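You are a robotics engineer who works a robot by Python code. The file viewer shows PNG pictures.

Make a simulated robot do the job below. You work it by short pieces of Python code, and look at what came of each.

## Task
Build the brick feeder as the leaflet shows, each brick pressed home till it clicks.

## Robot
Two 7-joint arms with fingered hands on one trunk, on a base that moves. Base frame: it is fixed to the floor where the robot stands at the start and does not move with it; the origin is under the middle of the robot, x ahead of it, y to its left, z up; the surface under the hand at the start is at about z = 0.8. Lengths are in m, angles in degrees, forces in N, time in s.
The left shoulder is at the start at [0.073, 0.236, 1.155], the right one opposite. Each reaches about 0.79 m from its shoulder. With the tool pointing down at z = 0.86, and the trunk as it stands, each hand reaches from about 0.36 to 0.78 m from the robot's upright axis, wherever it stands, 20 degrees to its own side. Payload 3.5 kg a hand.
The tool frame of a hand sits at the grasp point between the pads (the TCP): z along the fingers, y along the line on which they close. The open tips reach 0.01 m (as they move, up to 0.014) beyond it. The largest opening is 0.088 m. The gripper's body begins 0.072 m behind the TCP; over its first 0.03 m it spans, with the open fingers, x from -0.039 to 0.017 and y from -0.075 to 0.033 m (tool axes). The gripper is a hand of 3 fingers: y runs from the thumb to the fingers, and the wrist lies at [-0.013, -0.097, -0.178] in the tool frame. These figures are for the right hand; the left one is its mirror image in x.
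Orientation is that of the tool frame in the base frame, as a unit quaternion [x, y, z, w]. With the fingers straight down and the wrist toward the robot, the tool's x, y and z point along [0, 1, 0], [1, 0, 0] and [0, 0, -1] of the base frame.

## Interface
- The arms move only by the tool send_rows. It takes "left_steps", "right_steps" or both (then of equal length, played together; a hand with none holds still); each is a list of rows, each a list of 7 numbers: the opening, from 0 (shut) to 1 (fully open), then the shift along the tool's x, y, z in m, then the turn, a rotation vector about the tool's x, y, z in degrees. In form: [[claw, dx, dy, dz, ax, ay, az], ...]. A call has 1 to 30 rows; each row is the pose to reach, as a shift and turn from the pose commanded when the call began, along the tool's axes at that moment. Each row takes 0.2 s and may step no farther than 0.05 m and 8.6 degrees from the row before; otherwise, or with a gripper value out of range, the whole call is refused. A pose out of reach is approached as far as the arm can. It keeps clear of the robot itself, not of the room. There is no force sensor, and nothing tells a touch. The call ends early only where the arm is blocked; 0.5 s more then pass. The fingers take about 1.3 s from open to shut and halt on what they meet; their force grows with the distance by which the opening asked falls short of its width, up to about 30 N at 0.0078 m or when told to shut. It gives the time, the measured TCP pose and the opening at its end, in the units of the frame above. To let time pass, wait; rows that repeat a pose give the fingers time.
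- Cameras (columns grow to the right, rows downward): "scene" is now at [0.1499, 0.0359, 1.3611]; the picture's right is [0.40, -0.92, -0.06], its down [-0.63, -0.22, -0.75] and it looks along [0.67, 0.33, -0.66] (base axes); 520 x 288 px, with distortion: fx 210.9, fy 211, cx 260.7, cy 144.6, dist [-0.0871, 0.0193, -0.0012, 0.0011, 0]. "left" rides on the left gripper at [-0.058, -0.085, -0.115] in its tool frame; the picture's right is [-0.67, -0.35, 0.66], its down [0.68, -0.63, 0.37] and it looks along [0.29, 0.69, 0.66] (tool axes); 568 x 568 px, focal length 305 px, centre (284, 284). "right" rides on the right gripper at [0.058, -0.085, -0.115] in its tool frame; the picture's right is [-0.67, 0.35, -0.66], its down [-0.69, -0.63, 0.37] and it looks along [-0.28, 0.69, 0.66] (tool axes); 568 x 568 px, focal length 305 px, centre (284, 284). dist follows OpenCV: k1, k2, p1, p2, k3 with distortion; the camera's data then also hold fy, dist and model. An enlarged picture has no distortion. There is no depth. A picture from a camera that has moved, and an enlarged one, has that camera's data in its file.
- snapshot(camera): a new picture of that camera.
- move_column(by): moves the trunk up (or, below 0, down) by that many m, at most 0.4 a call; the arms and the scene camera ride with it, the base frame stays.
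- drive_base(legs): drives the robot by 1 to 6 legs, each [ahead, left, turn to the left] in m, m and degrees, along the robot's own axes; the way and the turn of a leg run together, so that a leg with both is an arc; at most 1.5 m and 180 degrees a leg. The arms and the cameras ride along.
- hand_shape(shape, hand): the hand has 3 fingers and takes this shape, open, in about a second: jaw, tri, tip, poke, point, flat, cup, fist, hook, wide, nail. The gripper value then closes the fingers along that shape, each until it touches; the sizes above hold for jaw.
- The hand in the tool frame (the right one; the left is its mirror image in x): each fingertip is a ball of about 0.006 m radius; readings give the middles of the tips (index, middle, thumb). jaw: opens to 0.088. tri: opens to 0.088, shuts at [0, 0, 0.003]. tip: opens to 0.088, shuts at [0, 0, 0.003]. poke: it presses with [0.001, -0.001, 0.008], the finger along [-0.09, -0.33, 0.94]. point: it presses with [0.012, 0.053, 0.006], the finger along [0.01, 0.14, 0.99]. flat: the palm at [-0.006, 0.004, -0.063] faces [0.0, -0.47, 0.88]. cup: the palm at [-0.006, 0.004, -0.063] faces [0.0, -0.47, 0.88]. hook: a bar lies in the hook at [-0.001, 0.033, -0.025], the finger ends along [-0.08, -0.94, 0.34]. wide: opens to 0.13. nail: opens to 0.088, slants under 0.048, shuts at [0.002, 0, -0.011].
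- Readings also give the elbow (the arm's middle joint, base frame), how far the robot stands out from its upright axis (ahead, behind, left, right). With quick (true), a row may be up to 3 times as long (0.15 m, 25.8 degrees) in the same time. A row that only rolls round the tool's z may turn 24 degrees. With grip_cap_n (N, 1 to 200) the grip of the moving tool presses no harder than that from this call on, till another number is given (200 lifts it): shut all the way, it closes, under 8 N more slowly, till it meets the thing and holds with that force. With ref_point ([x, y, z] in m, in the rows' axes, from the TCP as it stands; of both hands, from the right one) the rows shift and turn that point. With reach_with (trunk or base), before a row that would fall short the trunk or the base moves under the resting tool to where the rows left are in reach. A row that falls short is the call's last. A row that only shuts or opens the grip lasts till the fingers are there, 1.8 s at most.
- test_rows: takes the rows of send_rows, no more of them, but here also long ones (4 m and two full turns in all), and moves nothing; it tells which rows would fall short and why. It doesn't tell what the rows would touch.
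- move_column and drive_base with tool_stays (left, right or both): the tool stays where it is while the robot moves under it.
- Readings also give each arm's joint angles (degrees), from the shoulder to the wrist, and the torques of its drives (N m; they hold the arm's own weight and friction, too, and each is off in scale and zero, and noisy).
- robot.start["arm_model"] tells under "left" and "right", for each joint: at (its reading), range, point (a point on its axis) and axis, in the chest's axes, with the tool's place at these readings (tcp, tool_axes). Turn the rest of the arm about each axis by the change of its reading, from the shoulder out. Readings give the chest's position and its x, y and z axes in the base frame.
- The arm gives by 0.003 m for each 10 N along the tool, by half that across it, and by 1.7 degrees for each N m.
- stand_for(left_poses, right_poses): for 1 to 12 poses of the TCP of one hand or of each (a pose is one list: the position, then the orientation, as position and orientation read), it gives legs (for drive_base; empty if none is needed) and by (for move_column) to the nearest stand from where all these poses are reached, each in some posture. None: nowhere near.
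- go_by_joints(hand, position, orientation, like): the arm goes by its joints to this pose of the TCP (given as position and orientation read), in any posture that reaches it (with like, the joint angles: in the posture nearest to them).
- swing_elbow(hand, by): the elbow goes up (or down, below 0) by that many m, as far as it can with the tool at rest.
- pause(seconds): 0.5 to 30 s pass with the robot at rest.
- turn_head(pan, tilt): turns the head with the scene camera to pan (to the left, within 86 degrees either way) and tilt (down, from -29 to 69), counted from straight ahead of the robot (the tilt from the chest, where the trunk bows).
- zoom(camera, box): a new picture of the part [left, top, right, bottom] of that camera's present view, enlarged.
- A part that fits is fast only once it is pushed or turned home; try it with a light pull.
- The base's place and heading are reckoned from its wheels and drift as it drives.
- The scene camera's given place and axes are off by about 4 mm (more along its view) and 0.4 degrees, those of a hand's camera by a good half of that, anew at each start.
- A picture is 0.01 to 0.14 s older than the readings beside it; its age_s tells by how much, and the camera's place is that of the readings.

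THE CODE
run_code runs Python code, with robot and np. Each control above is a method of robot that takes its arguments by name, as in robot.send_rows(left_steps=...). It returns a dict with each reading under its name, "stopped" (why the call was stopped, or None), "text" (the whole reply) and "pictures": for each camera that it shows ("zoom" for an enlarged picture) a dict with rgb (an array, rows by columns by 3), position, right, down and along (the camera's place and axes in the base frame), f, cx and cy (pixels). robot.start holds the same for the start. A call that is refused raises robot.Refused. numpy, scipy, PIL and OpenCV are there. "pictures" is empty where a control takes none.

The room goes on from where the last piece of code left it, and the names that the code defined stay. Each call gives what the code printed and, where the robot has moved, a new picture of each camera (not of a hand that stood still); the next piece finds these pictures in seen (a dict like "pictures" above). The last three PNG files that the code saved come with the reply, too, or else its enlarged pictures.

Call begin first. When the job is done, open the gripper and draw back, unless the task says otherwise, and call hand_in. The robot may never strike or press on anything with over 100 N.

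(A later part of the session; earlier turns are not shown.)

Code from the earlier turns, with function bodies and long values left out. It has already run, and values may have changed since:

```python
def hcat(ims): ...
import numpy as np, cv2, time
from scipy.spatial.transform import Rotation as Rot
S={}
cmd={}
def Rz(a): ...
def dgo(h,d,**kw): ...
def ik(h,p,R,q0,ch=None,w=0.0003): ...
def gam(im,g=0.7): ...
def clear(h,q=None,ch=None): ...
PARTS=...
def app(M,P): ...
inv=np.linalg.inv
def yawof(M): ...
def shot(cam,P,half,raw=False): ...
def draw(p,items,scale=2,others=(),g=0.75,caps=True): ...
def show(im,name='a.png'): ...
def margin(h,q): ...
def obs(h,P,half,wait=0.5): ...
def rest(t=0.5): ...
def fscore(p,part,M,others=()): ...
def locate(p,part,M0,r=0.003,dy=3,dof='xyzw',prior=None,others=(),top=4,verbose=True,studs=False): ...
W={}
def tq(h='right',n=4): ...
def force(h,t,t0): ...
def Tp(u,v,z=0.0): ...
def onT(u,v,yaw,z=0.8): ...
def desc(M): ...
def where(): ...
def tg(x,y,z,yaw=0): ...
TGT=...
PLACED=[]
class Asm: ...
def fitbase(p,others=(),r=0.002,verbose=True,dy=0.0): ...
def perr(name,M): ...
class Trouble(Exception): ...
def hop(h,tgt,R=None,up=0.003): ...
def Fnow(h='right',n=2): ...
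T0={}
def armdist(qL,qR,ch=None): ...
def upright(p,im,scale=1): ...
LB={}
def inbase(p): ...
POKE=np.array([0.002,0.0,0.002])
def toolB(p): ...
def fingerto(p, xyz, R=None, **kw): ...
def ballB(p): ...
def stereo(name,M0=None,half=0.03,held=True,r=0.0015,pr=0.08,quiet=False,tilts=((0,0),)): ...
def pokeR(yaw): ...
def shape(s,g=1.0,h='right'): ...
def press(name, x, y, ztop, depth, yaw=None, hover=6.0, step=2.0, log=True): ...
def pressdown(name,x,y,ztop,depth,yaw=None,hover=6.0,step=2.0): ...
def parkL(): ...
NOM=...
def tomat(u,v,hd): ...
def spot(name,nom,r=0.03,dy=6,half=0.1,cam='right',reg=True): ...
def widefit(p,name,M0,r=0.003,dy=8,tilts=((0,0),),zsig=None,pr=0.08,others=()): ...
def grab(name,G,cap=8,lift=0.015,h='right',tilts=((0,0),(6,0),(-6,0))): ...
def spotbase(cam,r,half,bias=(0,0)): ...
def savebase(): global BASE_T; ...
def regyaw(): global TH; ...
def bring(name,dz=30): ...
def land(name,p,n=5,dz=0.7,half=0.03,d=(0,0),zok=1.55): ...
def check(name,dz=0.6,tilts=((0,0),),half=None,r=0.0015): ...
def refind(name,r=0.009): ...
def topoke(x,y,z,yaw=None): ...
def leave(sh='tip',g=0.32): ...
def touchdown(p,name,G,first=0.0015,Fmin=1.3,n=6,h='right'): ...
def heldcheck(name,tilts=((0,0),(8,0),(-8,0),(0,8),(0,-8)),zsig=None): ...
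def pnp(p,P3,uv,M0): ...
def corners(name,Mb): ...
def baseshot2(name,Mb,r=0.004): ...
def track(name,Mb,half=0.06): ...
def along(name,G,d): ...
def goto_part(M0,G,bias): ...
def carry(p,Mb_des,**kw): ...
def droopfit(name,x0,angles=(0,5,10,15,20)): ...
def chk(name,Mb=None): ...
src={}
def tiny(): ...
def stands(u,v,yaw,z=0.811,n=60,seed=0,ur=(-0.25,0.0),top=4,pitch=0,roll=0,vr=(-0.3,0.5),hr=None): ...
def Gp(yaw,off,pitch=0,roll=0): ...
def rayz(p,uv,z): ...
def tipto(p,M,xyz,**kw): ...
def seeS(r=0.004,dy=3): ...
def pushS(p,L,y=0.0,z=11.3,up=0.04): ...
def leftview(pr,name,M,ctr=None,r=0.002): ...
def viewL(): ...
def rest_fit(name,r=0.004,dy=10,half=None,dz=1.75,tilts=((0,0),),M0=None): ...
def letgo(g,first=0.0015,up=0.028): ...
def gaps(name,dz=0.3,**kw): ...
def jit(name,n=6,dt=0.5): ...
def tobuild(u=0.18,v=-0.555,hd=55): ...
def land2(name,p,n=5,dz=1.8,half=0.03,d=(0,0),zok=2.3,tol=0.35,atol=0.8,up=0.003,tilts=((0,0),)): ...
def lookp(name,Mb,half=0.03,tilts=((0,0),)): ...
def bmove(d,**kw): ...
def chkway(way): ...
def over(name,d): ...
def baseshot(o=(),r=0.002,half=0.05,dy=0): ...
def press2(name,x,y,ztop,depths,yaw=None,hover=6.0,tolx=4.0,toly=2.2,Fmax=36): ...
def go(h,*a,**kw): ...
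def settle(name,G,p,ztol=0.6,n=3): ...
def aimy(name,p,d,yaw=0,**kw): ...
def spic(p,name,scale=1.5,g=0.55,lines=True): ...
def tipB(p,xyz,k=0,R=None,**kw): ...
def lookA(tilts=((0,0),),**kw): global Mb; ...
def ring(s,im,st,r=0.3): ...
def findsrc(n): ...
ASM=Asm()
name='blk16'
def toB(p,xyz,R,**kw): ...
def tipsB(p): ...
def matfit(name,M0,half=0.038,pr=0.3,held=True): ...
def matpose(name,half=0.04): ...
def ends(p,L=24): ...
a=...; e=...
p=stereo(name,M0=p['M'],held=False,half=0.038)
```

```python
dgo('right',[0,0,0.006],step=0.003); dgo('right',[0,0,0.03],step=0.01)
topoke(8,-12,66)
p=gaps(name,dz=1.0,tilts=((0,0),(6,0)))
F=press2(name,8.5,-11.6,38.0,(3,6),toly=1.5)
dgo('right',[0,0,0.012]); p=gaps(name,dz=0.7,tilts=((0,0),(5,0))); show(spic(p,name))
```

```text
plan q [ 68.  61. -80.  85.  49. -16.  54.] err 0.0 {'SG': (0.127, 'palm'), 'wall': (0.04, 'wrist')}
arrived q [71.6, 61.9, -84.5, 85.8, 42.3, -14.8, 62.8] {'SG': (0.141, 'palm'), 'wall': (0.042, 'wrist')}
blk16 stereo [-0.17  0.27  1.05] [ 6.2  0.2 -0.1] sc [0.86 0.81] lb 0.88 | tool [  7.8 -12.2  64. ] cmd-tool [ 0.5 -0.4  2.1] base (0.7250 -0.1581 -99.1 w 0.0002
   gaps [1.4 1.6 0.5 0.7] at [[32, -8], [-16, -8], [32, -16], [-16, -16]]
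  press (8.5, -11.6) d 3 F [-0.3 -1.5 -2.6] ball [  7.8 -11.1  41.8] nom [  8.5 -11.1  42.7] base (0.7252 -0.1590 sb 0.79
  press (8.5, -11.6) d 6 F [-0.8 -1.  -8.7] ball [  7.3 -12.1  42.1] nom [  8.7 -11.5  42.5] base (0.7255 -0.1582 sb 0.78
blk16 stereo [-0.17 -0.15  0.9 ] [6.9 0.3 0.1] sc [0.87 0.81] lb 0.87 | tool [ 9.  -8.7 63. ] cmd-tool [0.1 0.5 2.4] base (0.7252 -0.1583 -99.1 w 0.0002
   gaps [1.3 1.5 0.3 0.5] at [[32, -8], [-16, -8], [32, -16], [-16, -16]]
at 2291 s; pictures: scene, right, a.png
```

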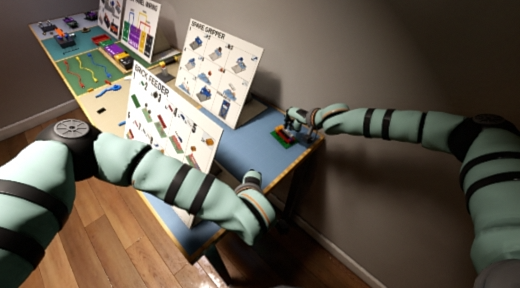

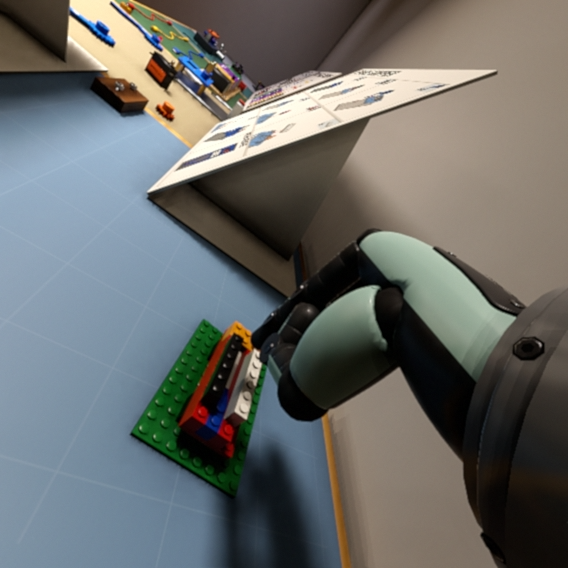

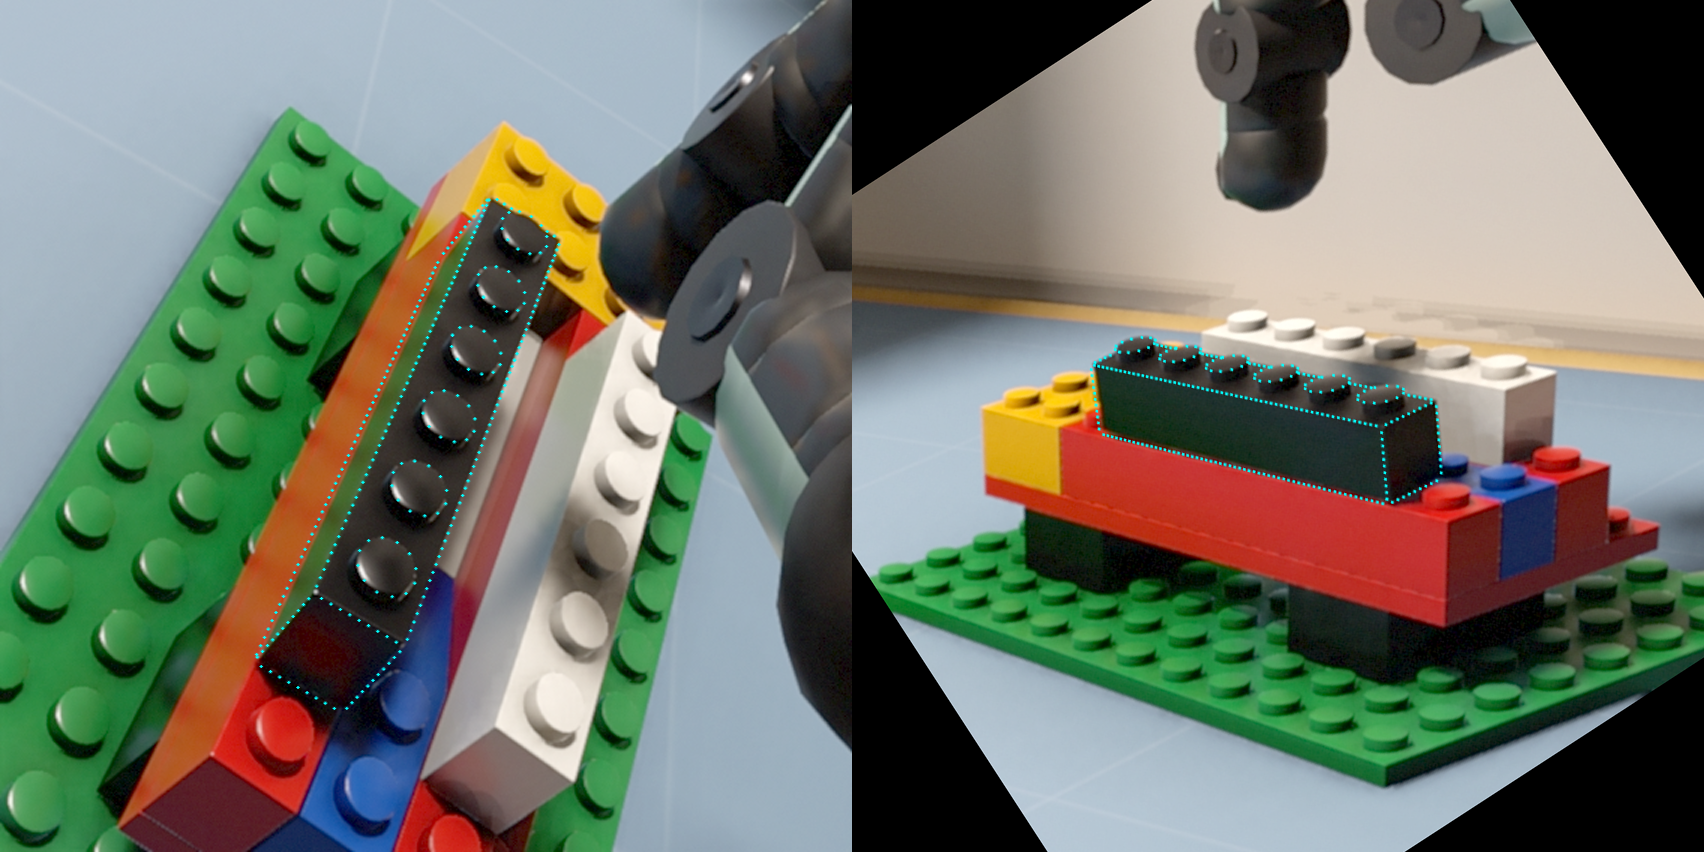

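```python
F=press2(name,8.5,-10.5,37.6,(4,8),toly=1.6)
dgo('right',[0,0,0.012]); p=gaps(name,dz=0.7,tilts=((0,0),(5,0))); show(spic(p,name))
```

```text
press (8.5, -10.5) d 4 F [-0.5  0.6 -4.1] ball [  6.2 -10.6  41.7] nom [  7.6 -10.8  42.5] base (0.7252 -0.1579 sb 0.79
  press (8.5, -10.5) d 8 F [ -0.3   0.5 -11.2] ball [  5.3 -10.8  40. ] nom [  6.8 -11.   40.8] base (0.7252 -0.1583 sb 0.79
blk16 stereo [-0.15 -0.    0.68] [11.2 -0.2 -0.2] sc [0.87 0.85] lb 0.86 | tool [ 5.7 -7.4 64.1] cmd-tool [ 0.5 -0.9  1.4] base (0.7236 -0.1588 -98.8 w 0.0002
   gaps [ 1.5  1.4  0.  -0.2] at [[32, -8], [-16, -8], [32, -16], [-16, -16]]
at 2301 s; pictures: scene, a.png
```

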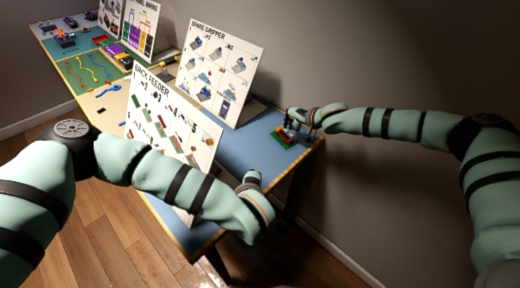

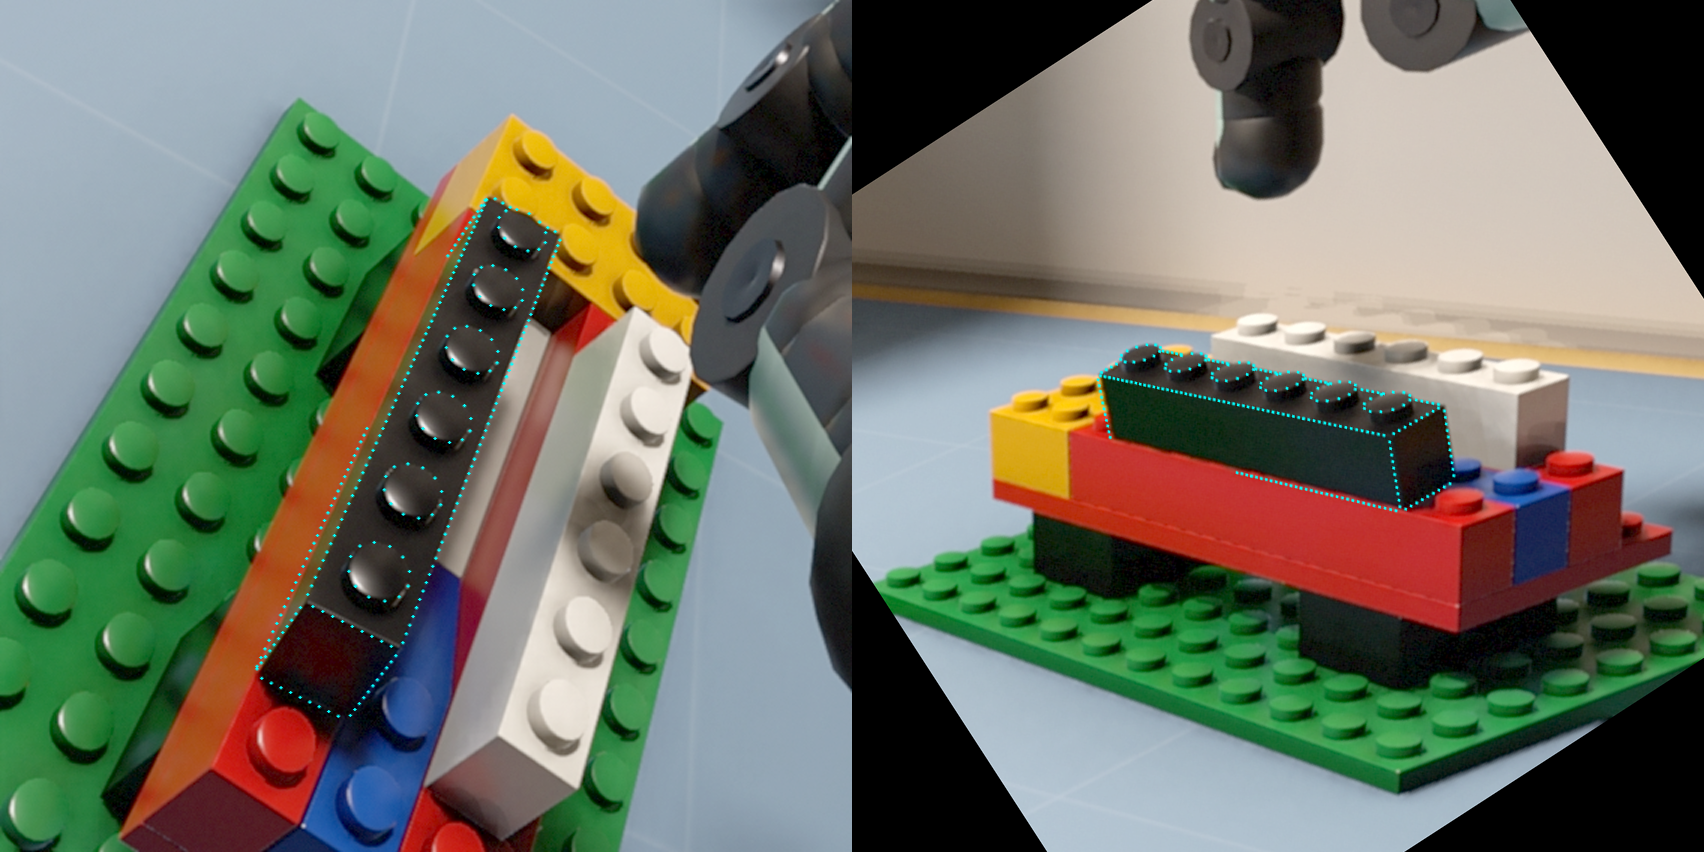

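```python
def pressdrag(name,x,y,ztop,steps,hover=6.0,yaw=None,Fmax=30,tilts=((0,0),),goal=1.5):
    # steps: list of (depth, dx, dy) in mm
    o=[(PARTS[name],W['base']@TGT[name])] if name not in PLACED else []
    R=pokeR(yawof(W['base'])+180 if yaw is None else yaw)
    p=baseshot(o); b=ballB(p)
    fingerto(p,(x,y,ztop+6+hover),R,step=0.015); p=baseshot(o)
    b=app(toolB(p),POKE)*1000; t0=np.array(S['right_joint torques']); Bx=p['B'][:3,:3]
    c=cmd['right'][0]+Bx@(np.array([x,y,ztop+6+3.0])-b)/1000
    go('right',way=[(c,None),(c,None)]); cur=np.array([-3.,0,0]); Mb=inv(W['base'])@W[name]
    P=lambda s: c+Bx@np.array([s[1],s[2],-(3+s[0])])/1000
    for s in steps:
        s=np.array(s,float); n=int(np.ceil(np.abs(s-cur).max()/1.5))
        way=[(P(cur+(s-cur)*(k+1)/n),None) for k in range(n)]; cur=s
        ok=go('right',way=way+[way[-1]],quiet=True)
        p=baseshot(o); F=force('right',S['right_joint torques'],t0); b=ballB(p); bn=app(toolB(p),POKE)*1000
        p=stereo(name,M0=W['base']@Mb,held=False,half=0.038,quiet=True,tilts=tilts); Mb=p['Mb']; e,a=perr(name,p['M'])
        print('  ',s,'F(base axes)',np.round(Bx.T@F,1),'ball',np.round(b,1),'nom',np.round(bn,1),'part',np.round(e,2),np.round(a,1),np.round(p['sc'],2),desc(W['base'])[1:16])
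        if not ok or F[2]<-Fmax or abs(a[0])>15 or b[2]<ztop+1.5 or (goal and a[0]<goal and abs(a[0])<goal): break
    s=np.array([-3,cur[1]*0.5,cur[2]*0.5]); n=int(np.ceil((cur[0]+3)/2))
    go('right',way=[(P(cur+(s-cur)*(k+1)/n),None) for k in range(n)]+[(P(s)+[0,0,(hover-3)/1000],None)])
    return p
W[name]=p['M']
p=pressdrag(name,9,-14.6,37.2,[(4,0,0),(7,0,0.8),(9,0,2),(10,0,3.2),(11,0,4.4)])
show(spic(p,name))
```

```text
[4. 0. 0.] F(base axes) [ 1.1  0.1 -6. ] ball [  7.9 -14.2  41.3] nom [  9.3 -14.4  42. ] part [0.28 0.24 0.94] [12.6 -0.6 -0.2] [0.9  0.82] (0.7232 -0.1594
   [7.  0.  0.8] F(base axes) [ -0.6   1.2 -11.1] ball [  7.7 -14.2  41.3] nom [  9.1 -14.4  42.1] part [0.12 0.23 0.93] [11.  -0.7 -0.3] [0.9  0.82] (0.7234 -0.1597
   [9. 0. 2.] F(base axes) [  2.3  -1.7 -12.3] ball [  7.8 -12.1  42.3] nom [  8.8 -12.3  41.8] part [0.75 0.32 0.91] [12.1  0.3  0.4] [0.52 0.64] (0.7231 -0.1598
right at [ 0.6491 -0.0932  0.8439] err mm [-2.6 -0.   7.3] deg [ 0.57  0.23 -0.01] w 0.0002 elbow [0.6684, -0.5012, 1.1054]
   [10.   0.   3.2] F(base axes) [  0.1   0.1 -14.6] ball [  8.5 -12.4  41.2] nom [  8.5 -12.2  41.5] part [-0.12  0.83  0.48] [ 5.2 -0.9 -0.7] [0.74 0.79] (0.7227 -0.1590
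right at [ 0.6497 -0.0914  0.8437] err mm [-3.2  1.9  8.1] deg [ 0.69  0.22 -0.01] w 0.0002 elbow [0.6712, -0.5029, 1.1058]
   [11.   0.   4.4] F(base axes) [  2.8   1.1 -15.6] ball [  9.2 -11.8  40.7] nom [  7.8 -11.8  40.8] part [0.05 0.27 0.32] [ 0.3 -0.8 -0.2] [0.87 0.86] (0.7230 -0.1594
at 2314 s; pictures: scene, right, a.png
```

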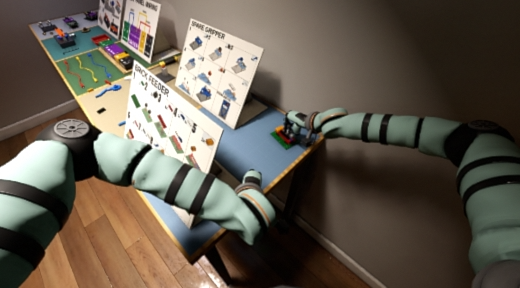

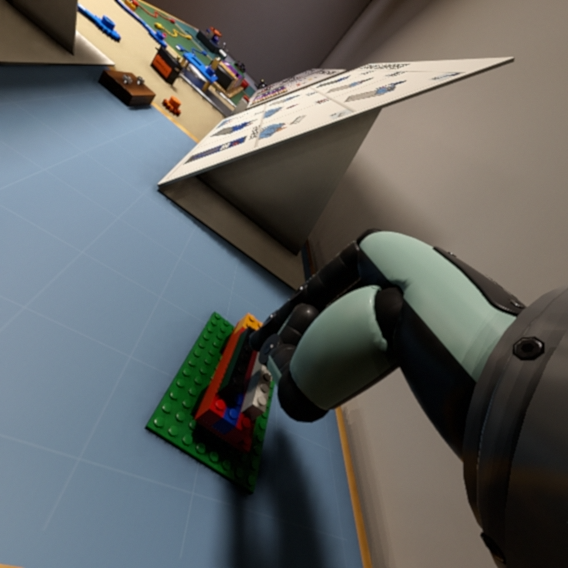

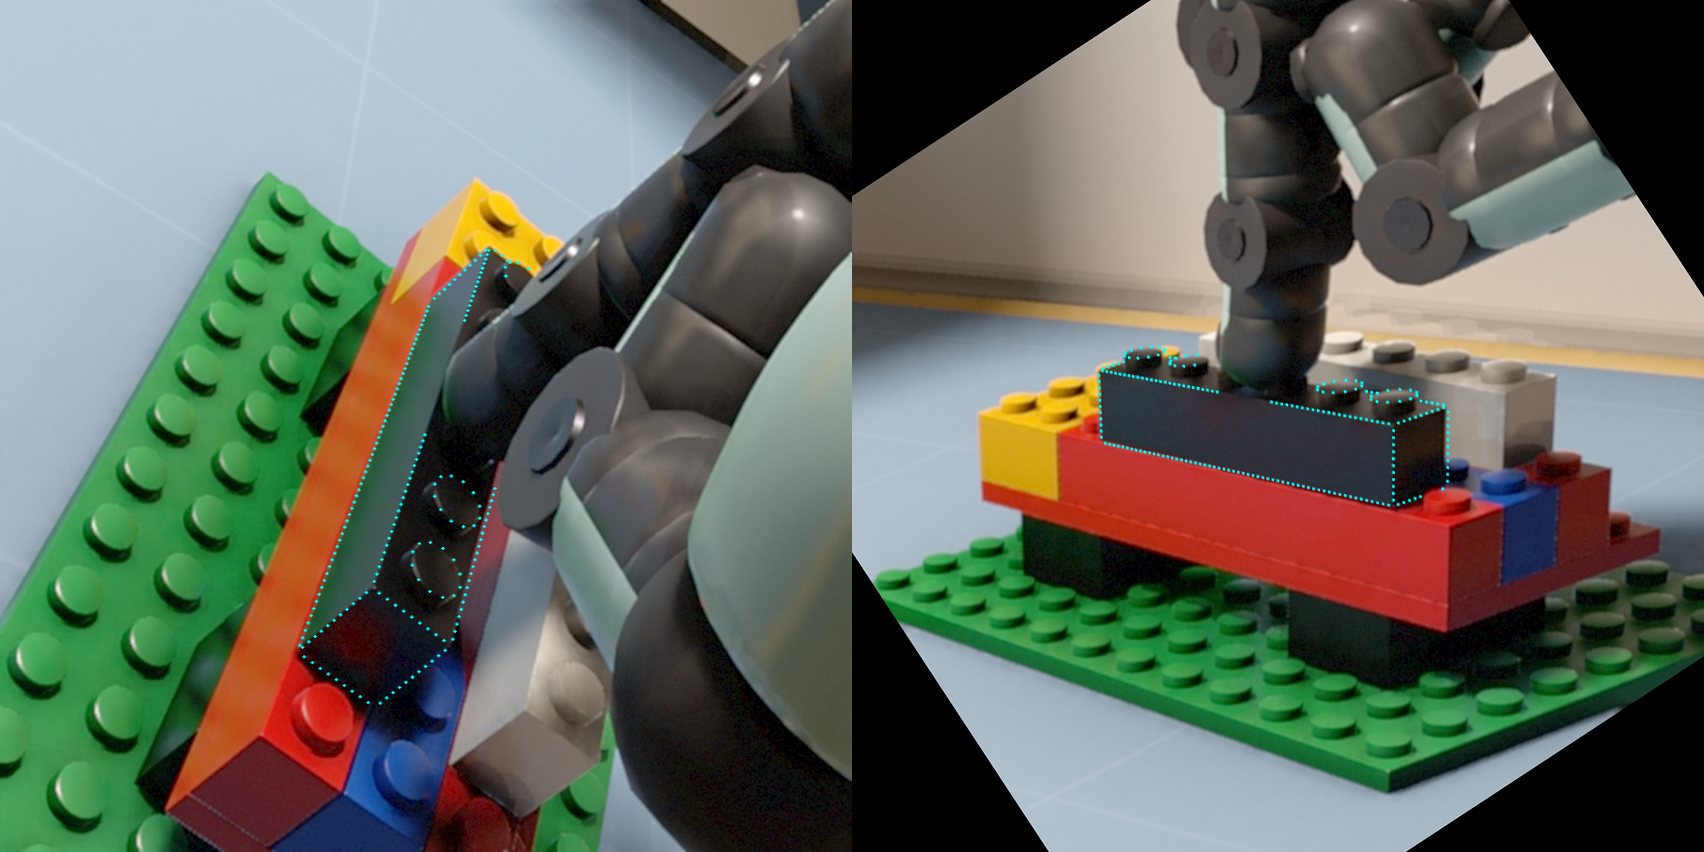

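```python
F=press2(name,17.5,-11.8,37.0,(7,14),toly=1.6)
F=press2(name,25,-11.8,36.8,(7,13),toly=1.6)
F=press2(name,-7,-11.8,36.8,(7,13),toly=1.6)
dgo('right',[0,0,0.012]); p=gaps(name); show(spic(p,name,lines=False))
```

```text
press (17.5, -11.8) d 7 F [ 0.1 -1.1 -7.3] ball [ 18.7 -11.3  40.4] nom [ 18.5 -11.8  40.3] base (0.7234 -0.1604 sb 0.77
right at [ 0.6498 -0.1051  0.8431] err mm [-0.9 -2.5 11.3] deg [ 0.61 -0.21 -0.09] w 0.0002 elbow [0.6727, -0.5171, 1.0986]
  press (17.5, -11.8) d 14 F [  1.1   2.4 -20.6] ball [ 18.9 -11.5  39.2] nom [ 19.4 -12.1  39.9] base (0.7239 -0.1611 sb 0.76
base moved [ 2.3  8.8 -0.5] 0.58 0.78
  press (25, -11.8) d 7 F [-0.6 -1.  -9.2] ball [ 25.  -11.6  40.4] nom [ 24.7 -11.4  40.9] base (0.7258 -0.1529 sb 0.74
right at [ 0.65   -0.1019  0.8434] err mm [-1.7 -0.7  9.9] deg [0.91 0.08 0.35] w 0.0002 elbow [0.6721, -0.5122, 1.1057]
  press (25, -11.8) d 13 F [ -0.4   1.7 -19.4] ball [ 24.4 -11.6  41. ] nom [ 25.7 -11.7  41.5] base (0.7256 -0.1526 sb 0.76
  press (-7, -11.8) d 7 F [  0.2   3.2 -11.3] ball [ -8.  -13.   41.4] nom [ -6.8 -13.4  41.4] base (0.7262 -0.1524 sb 0.77
right at [ 0.6535 -0.0684  0.8422] err mm [-0.4  1.   9.4] deg [0.64 0.   0.05] w 0.0002 elbow [0.6603, -0.4771, 1.1071]
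  press (-7, -11.8) d 13 F [ -0.   -5.9 -18.6] ball [ -3.7 -15.4  40.4] nom [ -9.8 -14.1  39.8] base (0.7260 -0.1530 sb 0.77
  stop
blk16 stereo [0.03 0.23 0.15] [ 1.3 -0.3 -0.4] sc [0.81 0.82] lb 0.87 | tool [-16.  -11.7  62.4] cmd-tool [0.3 0.5 0.7] base (0.7259 -0.1624 -99.5 w 0.0002
   gaps [ 0.4  0.1  0.2 -0.1] at [[32, -8], [-16, -8], [32, -16], [-16, -16]]
at 2343 s; pictures: scene, right, a.png
```

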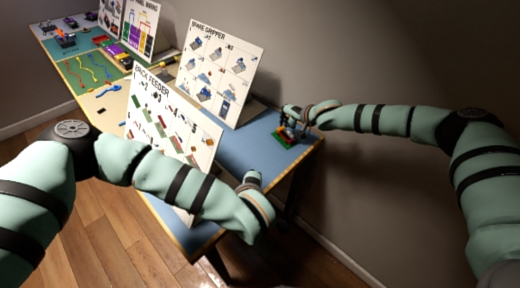

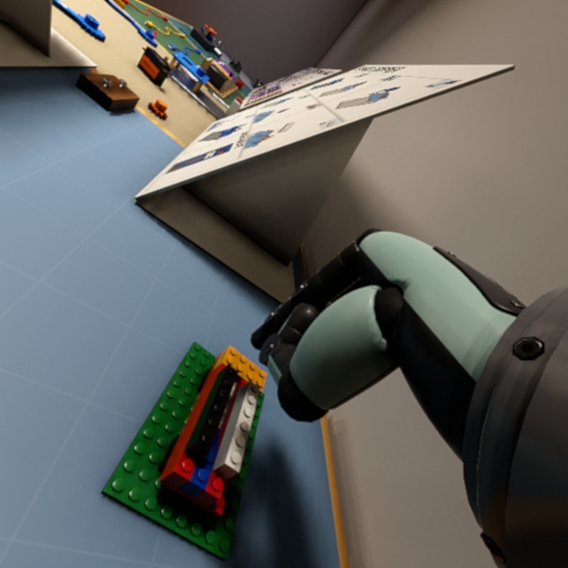

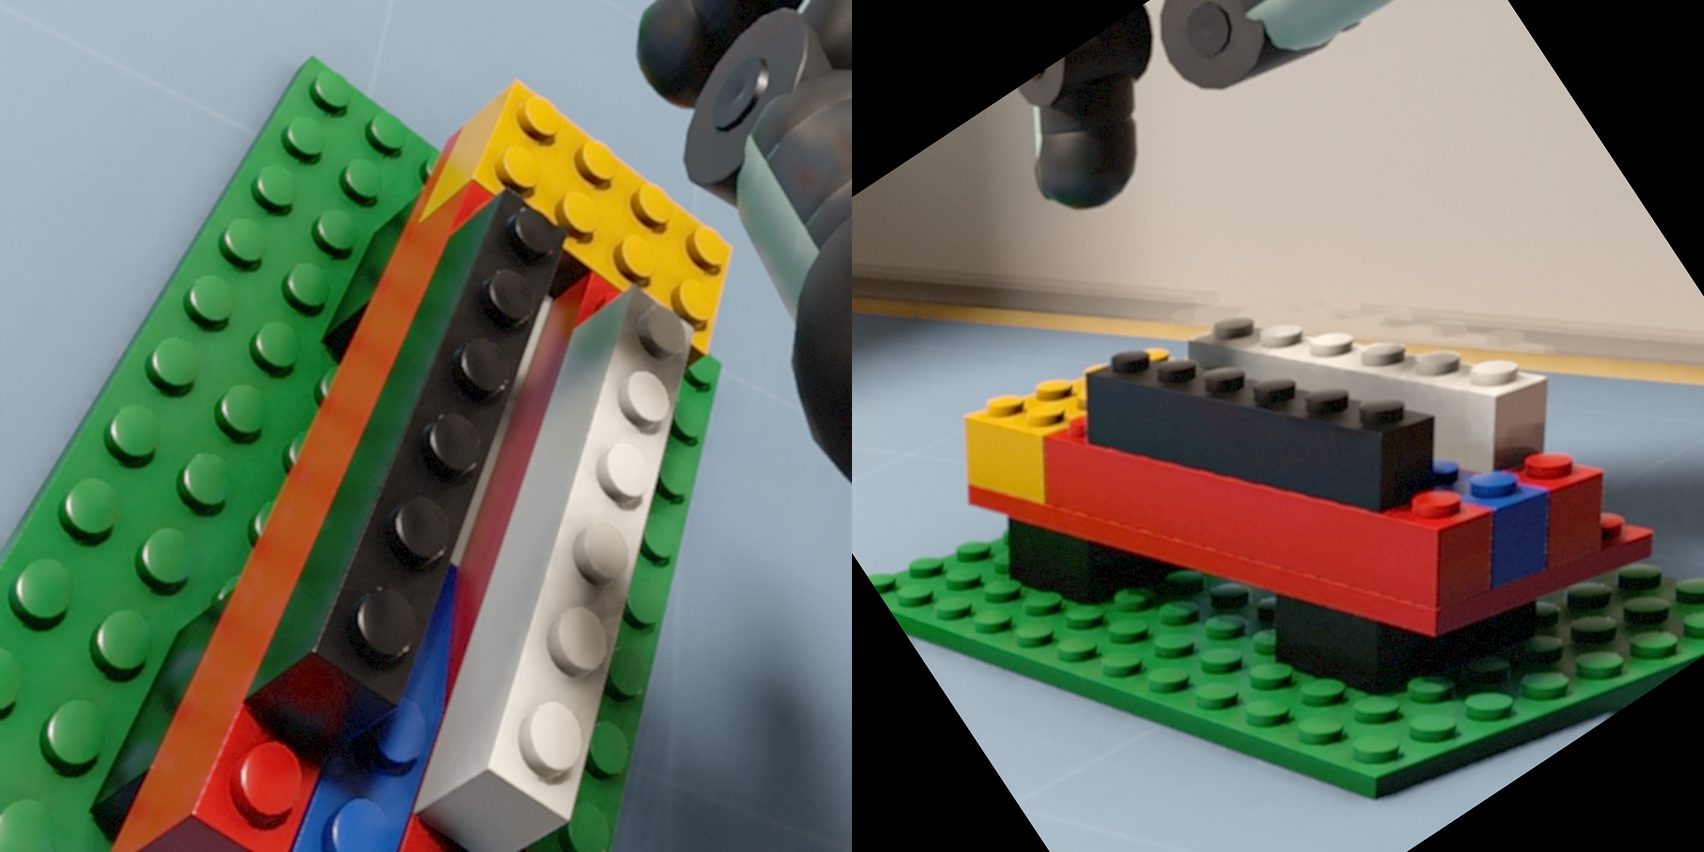

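```python
for n in ['baseshot','fitbase','ballB','leftview','lookp']:
    r=findsrc(n)
    print('#',n,r[0] if r else None); 
    if r: print(r[1])
    elif n in src: print(src[n])
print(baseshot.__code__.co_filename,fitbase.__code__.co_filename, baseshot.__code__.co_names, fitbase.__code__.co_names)
```

```text
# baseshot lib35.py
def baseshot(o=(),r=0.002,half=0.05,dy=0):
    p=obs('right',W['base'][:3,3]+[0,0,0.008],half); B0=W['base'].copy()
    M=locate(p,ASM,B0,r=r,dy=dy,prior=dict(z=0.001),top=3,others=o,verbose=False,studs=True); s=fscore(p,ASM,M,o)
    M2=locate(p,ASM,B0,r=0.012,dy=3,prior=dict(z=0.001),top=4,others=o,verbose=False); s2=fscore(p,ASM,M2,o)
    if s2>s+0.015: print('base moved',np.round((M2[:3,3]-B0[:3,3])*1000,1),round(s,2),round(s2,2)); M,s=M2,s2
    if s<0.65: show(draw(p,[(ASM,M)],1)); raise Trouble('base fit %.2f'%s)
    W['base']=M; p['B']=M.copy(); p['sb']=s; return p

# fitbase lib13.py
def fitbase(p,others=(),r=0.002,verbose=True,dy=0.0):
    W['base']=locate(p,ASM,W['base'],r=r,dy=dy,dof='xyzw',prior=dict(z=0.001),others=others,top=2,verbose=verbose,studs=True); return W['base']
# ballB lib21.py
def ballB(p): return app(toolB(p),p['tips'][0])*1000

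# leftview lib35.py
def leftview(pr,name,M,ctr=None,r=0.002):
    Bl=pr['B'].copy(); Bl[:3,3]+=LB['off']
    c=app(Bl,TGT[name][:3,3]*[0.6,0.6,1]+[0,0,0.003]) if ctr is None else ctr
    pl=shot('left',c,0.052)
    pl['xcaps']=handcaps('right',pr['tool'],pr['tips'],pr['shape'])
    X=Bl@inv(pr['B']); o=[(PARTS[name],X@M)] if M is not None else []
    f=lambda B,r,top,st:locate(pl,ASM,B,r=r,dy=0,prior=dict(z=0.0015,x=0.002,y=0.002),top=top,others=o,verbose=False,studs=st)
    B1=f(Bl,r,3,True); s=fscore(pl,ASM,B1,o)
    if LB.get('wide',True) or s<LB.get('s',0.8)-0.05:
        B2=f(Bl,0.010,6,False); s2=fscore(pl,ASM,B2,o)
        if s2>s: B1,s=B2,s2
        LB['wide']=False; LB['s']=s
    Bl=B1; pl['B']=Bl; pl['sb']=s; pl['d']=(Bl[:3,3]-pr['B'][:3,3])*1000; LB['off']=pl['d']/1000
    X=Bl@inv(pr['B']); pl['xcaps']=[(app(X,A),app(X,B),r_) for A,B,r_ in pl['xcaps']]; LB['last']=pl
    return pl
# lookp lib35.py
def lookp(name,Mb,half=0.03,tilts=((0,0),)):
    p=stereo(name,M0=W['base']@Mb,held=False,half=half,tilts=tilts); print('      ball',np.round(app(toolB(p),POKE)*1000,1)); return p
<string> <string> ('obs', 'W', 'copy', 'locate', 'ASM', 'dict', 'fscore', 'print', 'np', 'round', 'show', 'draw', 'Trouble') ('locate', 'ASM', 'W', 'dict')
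at 2343 s; pictures: none, as the robot has not moved
```

```python
code='''
def baseshot(o=(),r=0.002,half=0.05,dy=0):
    p=obs('right',W['base'][:3,3]+[0,0,0.008],half); B0=W['base'].copy()
    loc=[(P_,inv(B0)@M_) for P_,M_ in o]
    def ft(B,r,dy,top,st):
        oo=[(P_,B@M_) for P_,M_ in loc]; M=locate(p,ASM,B,r=r,dy=dy,prior=dict(z=0.001),top=top,others=oo,verbose=False,studs=st)
        return M,fscore(p,ASM,M,[(P_,M@M_) for P_,M_ in loc])
    M,s=ft(B0,r,dy,3,True); M2,s2=ft(B0,0.006,3,4,False)
    if s2>s+0.015 or s<0.72:
        c=[(s,M),(s2,M2)]; M3,s3=ft(B0,0.014,3,5,False); c.append((s3,M3)); Mb=max(c,key=lambda t:t[0])[1]
        for d in((8,0),(-8,0),(0,8),(0,-8)):
            Mi,si=ft(Mb@tg(d[0],d[1],0),0.0015,1,2,True); c.append((si,Mi))
        s2,M2=max(c,key=lambda t:t[0]); print('base moved',np.round((M2[:3,3]-B0[:3,3])*1000,1),np.round([t[0] for t in c],2)); M,s=M2,s2
    if s<0.65: show(draw(p,[(ASM,M)],1)); raise Trouble('base fit %.2f'%s)
    W['base']=M; p['B']=M.copy(); p['sb']=s; return p
'''
open('lib38.py','w').write(code); exec(code)
p=baseshot([(PARTS[name],W['base']@TGT[name])]); print(p['sb'],desc(W['base']),ballB(p))
F=press2(name,25,-11.7,36.8,(7,13),toly=1.6)
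F=press2(name,9,-11.7,36.8,(7,14),toly=1.6)
dgo('right',[0,0,0.012]); p=gaps(name); show(spic(p,name,lines=False))
```

```text
0.8695408729856642 T(0.7260 -0.1623 0.8005) yawT -99.53 pitch 0.00 roll 0.00 [-16.9409 -14.4027  60.1835]
  press (25, -11.7) d 7 F [ -1.1   0.8 -12. ] ball [ 24.6 -12.6  41.4] nom [ 25.7 -12.4  41.7] base (0.7263 -0.1614 sb 0.75
right at [ 0.6504 -0.1097  0.8428] err mm [-1.1  1.1  9.4] deg [ 0.7  -0.02  0.3 ] w 0.0002 elbow [0.6738, -0.524, 1.1033]
  press (25, -11.7) d 13 F [ -1.9  -2.4 -21.9] ball [ 23.1 -11.7  41.8] nom [ 24.  -12.1  41.6] base (0.7262 -0.1620 sb 0.77
base moved [ -2.2 -10.6   0.1] [0.59 0.59 0.8  0.64 0.59 0.48 0.45]
  press (9, -11.7) d 7 F [  0.7  -1.5 -10.2] ball [  7.7 -11.8  40.7] nom [  8.9 -12.4  41. ] base (0.7237 -0.1717 sb 0.76
right at [ 0.6509 -0.1036  0.8428] err mm [-0.   1.1 11.7] deg [ 1.03 -0.07  0.06] w 0.0002 elbow [0.6715, -0.5174, 1.0983]
  press (9, -11.7) d 14 F [ -2.6  -5.5 -20.6] ball [  7.4 -12.1  40. ] nom [  7.8 -12.3  40.4] base (0.7237 -0.1722 sb 0.75
blk16 stereo [-0.    0.26  0.05] [ 1.2 -0.2 -0.2] sc [0.84 0.84] lb 0.87 | tool [ 6.8 -9.9 61.2] cmd-tool [ 1.4 -0.5  1.7] base (0.7219 -0.1737 -99.6 w 0.0002
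   gaps [ 0.2  0.1  0.  -0.1] at [[32, -8], [-16, -8], [32, -16], [-16, -16]]
at 2363 s; pictures: scene, right, a.png
```

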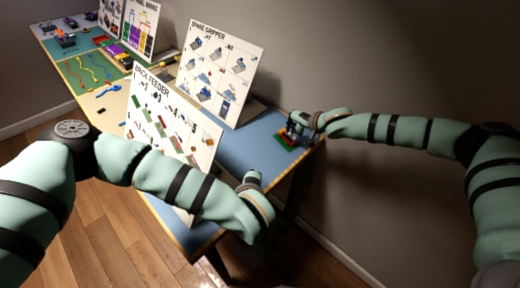

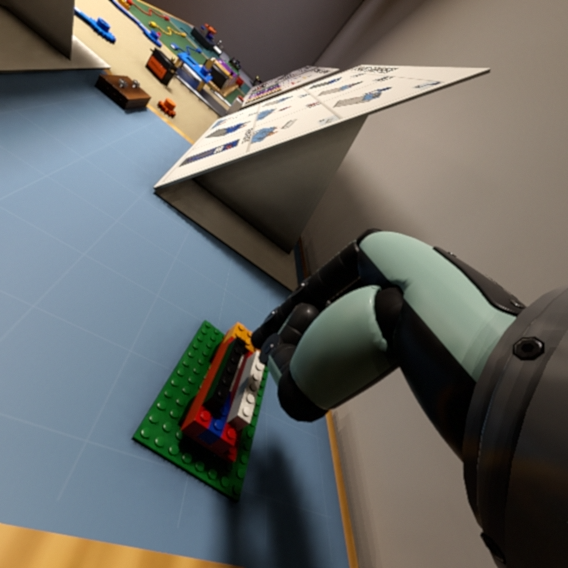

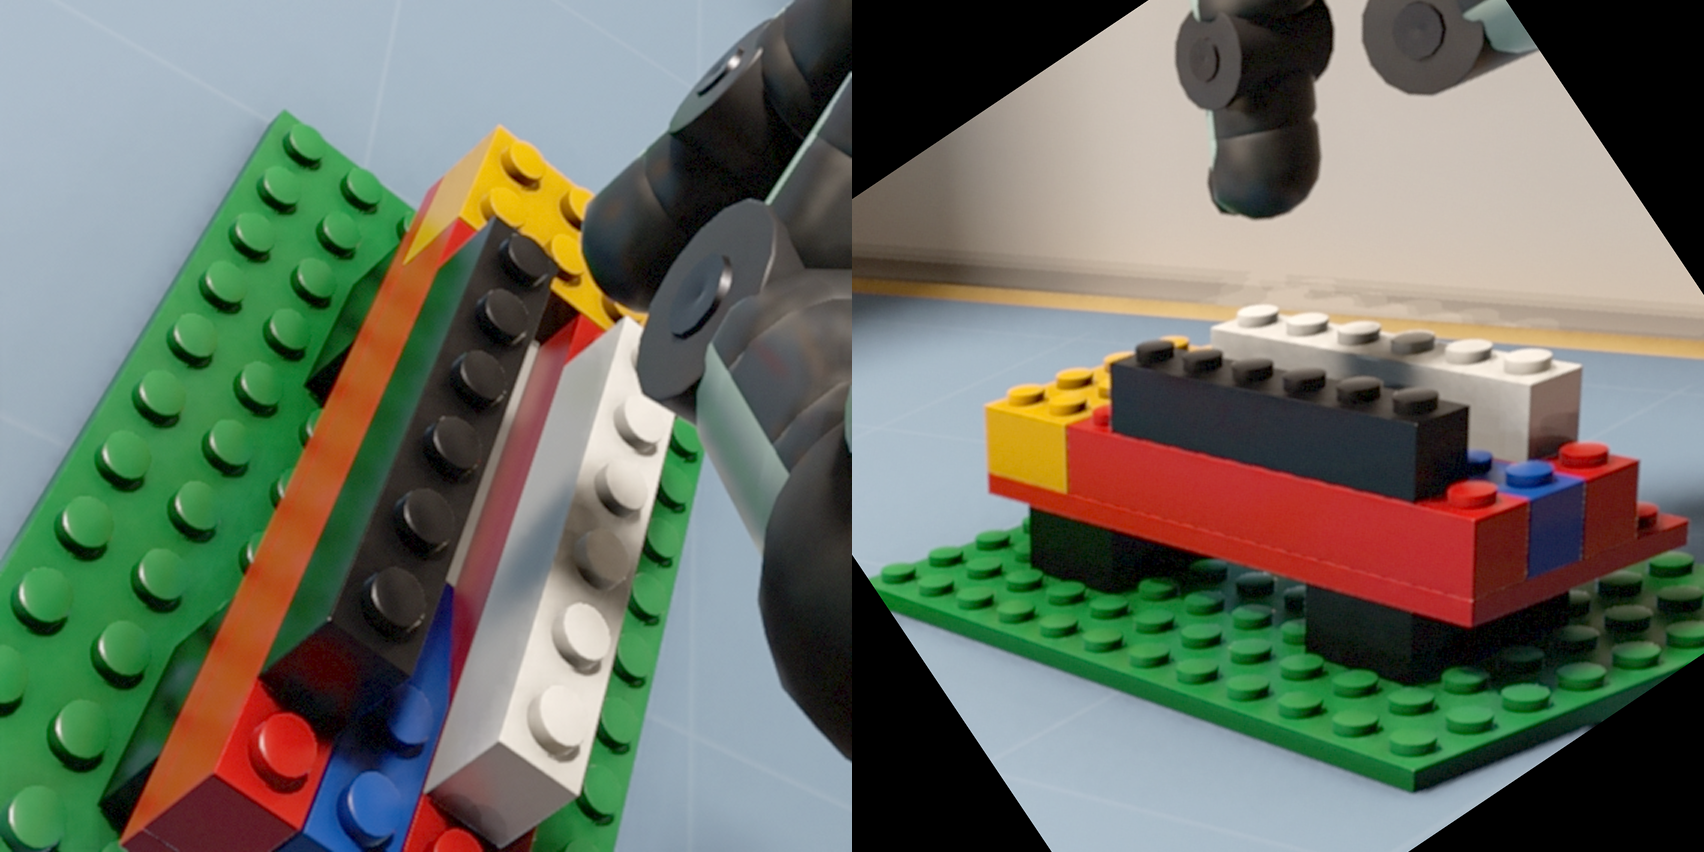

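```python
PLACED.append('blk16'); ASM=Asm(); savebase()
print(PARTS['base'].a,PARTS['base'].b,PARTS['base'].h)
def dragto(u,v,x=0,y=-4,zc=39.7,F=2.0,seg=0.015):
    R=pokeR(yawof(W['base'])+180)
    p=baseshot(); fingerto(p,(x,y,zc+8),R,step=0.015); p=baseshot(); fingerto(p,(x,y,zc+1.5),R); T0['right']=tq()
    for i in range(7):
        dgo('right',[0,0,-0.001]); f=Fnow(n=2)
        if f[2]<-F: break
    p=baseshot(); print('down',i,f,np.round(ballB(p),1),desc(W['base']))
    for k in range(6):
        d=Tp(u,v)-W['base'][:3,3]; d[2]=0; L=np.linalg.norm(d)
        if L<0.003: break
        d*=min(1,seg/L); dgo('right',d,step=0.003); W['base'][:3,3]+=d*0.9
        p=baseshot(); b=ballB(p); print('  ',desc(W['base']),np.round(b,1),Fnow(n=1),'sb %.2f'%p['sb'])
        if abs(b[0]-x)>9 or abs(b[1]-y)>3: break
    dgo('right',[0,0,0.004],step=0.001); dgo('right',[0,0,0.016]); p=baseshot(); print(desc(W['base'])); return p
p=dragto(0.700,-0.135); show(draw(p,[(ASM,W['base'])],1,g=0.6))
```

```text
BASE_T [  0.7219  -0.1737 -99.5878]
0.0479 0.0319 0.0032
down 4 [ 0.3  1.4 -2.9] [ 1.4 -3.3 35.3] T(0.7238 -0.1728 0.8007) yawT -100.02 pitch 0.00 roll 0.00
   T(0.7161 -0.1596 0.8001) yawT -100.26 pitch 0.00 roll 0.00 [ 0.4 -4.5 35.1] [-0.4 -1.1 -1.9] sb 0.81
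   T(0.7069 -0.1479 0.8003) yawT -100.47 pitch 0.00 roll 0.00 [ 1.2 -4.2 35.6] [ 0.3  1.7 -2.1] sb 0.81
   T(0.7021 -0.1361 0.8001) yawT -100.84 pitch 0.00 roll 0.00 [ 0.3 -4.5 34. ] [-0.6  2.7 -2.6] sb 0.81
T(0.7007 -0.1349 0.8004) yawT -100.83 pitch 0.00 roll 0.00
at 2384 s; pictures: scene, right, a.png
```

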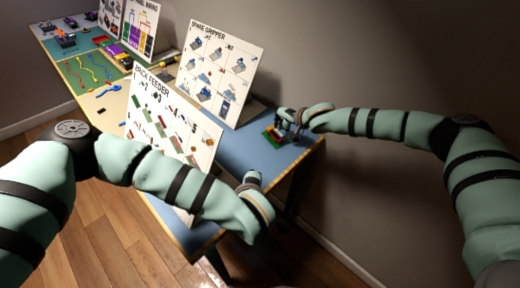

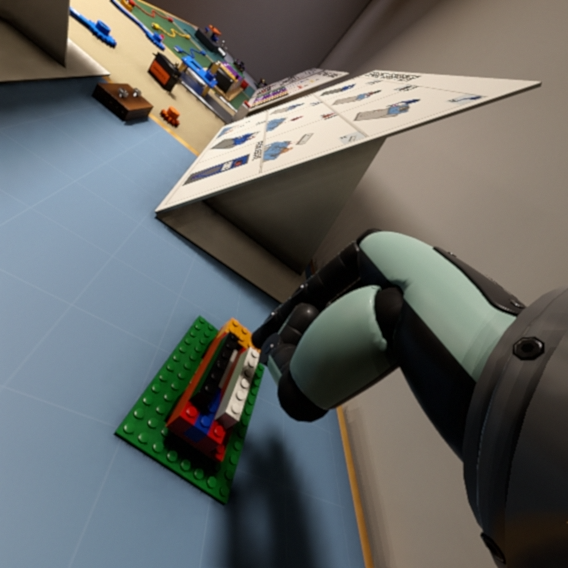

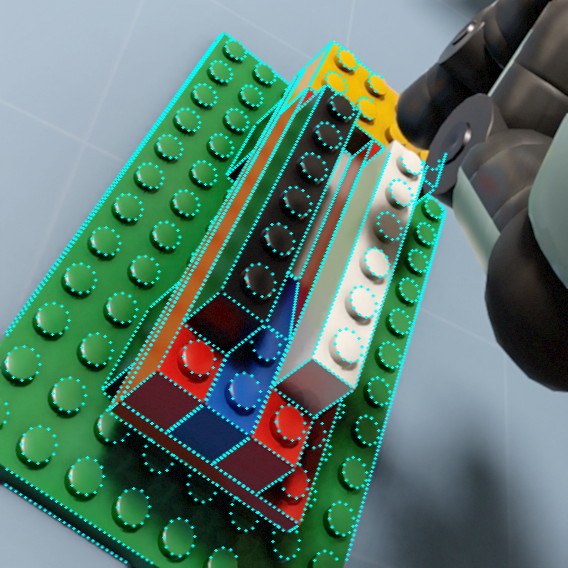

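```python
savebase(); LB['wide']=True
dgo('right',[0,0,0.01])
p=gaps('wh16'); p=gaps('blk16')
Bl=LB['last']['B']; ims=[]
for c in [(-10,-16,25.6),(8,-16,25.6),(30,-12,25.6)]:
    q=shot('left',app(Bl,np.array(c)/1000.),0.016); ims.append(upright(q,gam(q['rgb'],0.55)))
show(hcat(ims))
```

```text
BASE_T [   0.7007   -0.1349 -100.8257]
wh16 stereo [-0.07  0.09 -0.03] [0.3 0.3 0.1] sc [0.95 0.99] lb 0.87 | tool [ 2.2 -2.4 67.9] cmd-tool [ 1.4 -0.6  0.2] base (0.7003 -0.1343 -100.9 w 0.0002
   gaps [ 0.1 -0.2  0.1 -0.1] at [[-16, 0], [32, 0], [-16, 8], [32, 8]]
blk16 stereo [0.16 0.17 0.22] [ 0.9 -0.1 -0.1] sc [0.83 0.88] lb 0.88 | tool [ 2.1 -2.4 67.7] cmd-tool [ 1.4 -0.5  0.2] base (0.7002 -0.1345 -100.9 w 0.0002
   gaps [0.3 0.2 0.2 0.1] at [[32, -8], [-16, -8], [32, -16], [-16, -16]]
at 2388 s; pictures: scene, right, a.png
```

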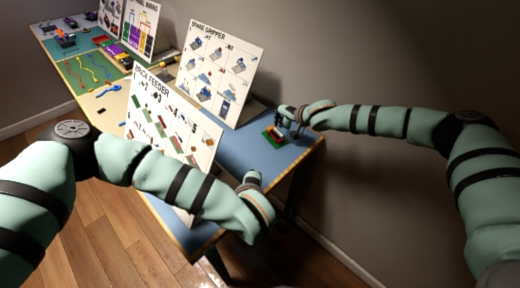

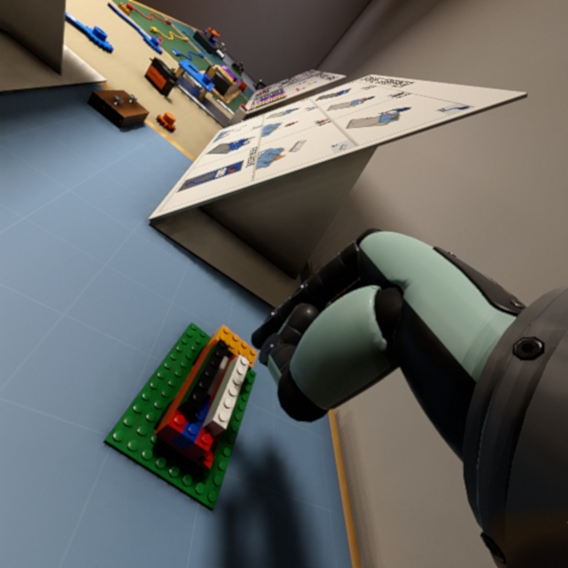

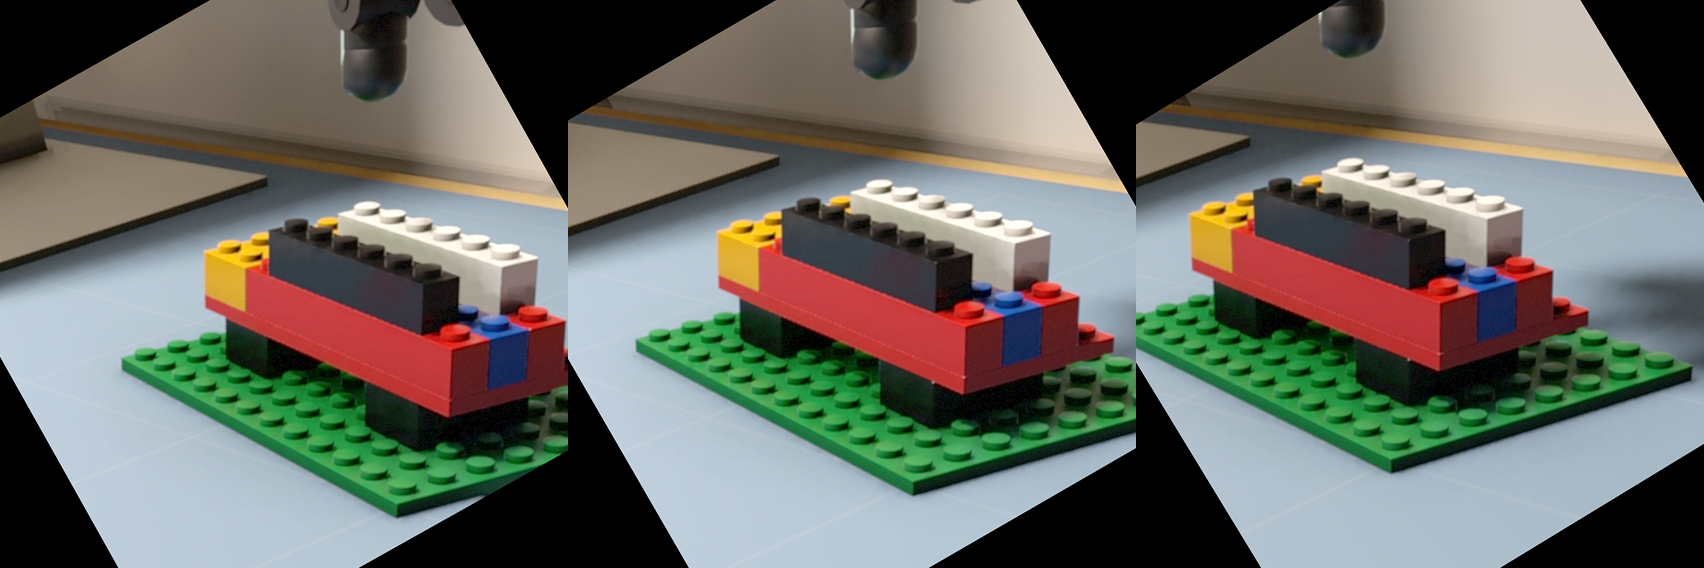

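```python
name='blue'; TGT['blue']=tg(-36,0,25.6,90); TGT['or13']=tg(36,-4,25.6,90)
ql=np.array(S['left_joint angles']); q0=np.array(S['right_joint angles']); print(where())
for nm,off in (('blue',-0.004),('or13',0.0115)):
  for roll in (0,5,10,15):
    Td=W['base']@TGT[nm]@Gp(0,(0,0,off),0,roll); q=q0.copy()
    for t in (0.25,0.5,0.75,1):
        R=cmd['right'][1]@Rot.from_rotvec(t*Rot.from_matrix(cmd['right'][1].T@Td[:3,:3]).as_rotvec()).as_matrix(); q,e=ik('right',Td[:3,3],R,q)
    print(nm,roll,np.round(q),round(e,4),round(margin('right',q)),clear('right',q),round(armdist(ql,q),3))
pl=shot('left',Tp(0.503,-0.211,0.8),0.04); Mbl=locate(pl,PARTS['blue'],onT(*NOM['blue']),r=0.02,dy=15,dof='xyw',prior={},top=5); W['blue']=Mbl
show(draw(pl,[(PARTS['blue'],Mbl)],1,g=0.5)); print(PARTS['blue'].h)
```

```text
(array([ 0.1849, -0.5727]), np.float64(56.8))
blue 0 [ 82.   6. -60.  11.  57. -86. 123.] 0.0913 9 {'BF': (0.096, 'fore'), 'SG': (0.042, 'cam'), 'wall': (0.067, 'palm')} 0.034
blue 5 [ 81.   5. -51.  11.  47. -85. 124.] 0.0245 9 {'BF': (0.096, 'fore'), 'SG': (0.041, 'cam'), 'wall': (0.067, 'palm')} 0.034
blue 10 [ 75.  13. -52.  30.  49. -93. 135.] 0.0 28 {'BF': (0.119, 'fore'), 'SG': (0.046, 'cam'), 'wall': (0.068, 'palm')} 0.057
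blue 15 [ 69.  16. -46.  42.  43. -95. 139.] 0.0 33 {'BF': (0.12, 'wrist'), 'SG': (0.056, 'cam'), 'wall': (0.069, 'palm')} 0.054
or13 0 [  64.   22.  -45.   60.   62. -127.  147.] 0.0 25 {'BF': (0.104, 'wrist'), 'SG': (0.091, 'cam'), 'wall': (0.083, 'palm')} 0.064
or13 5 [  60.   23.  -41.   66.   57. -126.  148.] 0.0 24 {'BF': (0.101, 'wrist'), 'SG': (0.102, 'cam'), 'wall': (0.084, 'palm')} 0.059
or13 10 [  56.   23.  -38.   71.   51. -123.  148.] 0.0 24 {'BF': (0.099, 'wrist'), 'SG': (0.113, 'cam'), 'wall': (0.085, 'palm')} 0.051
or13 15 [  53.   24.  -37.   76.   46. -120.  149.] 0.0 23 {'BF': (0.099, 'wrist'), 'SG': (0.124, 'cam'), 'wall': (0.087, 'palm')} 0.04
blue T(0.5198 -0.2209 0.8000) yawT -26.80 pitch 0.00 roll 0.00 {'n': 149, 'inl': 131, 'rms': 0.55, 'sig': array([0.07, 0.06, 0.41])} [0.92, 0.92, 0.92, 0.92, 0.89]
0.0032
at 2388 s; pictures: a.png
```

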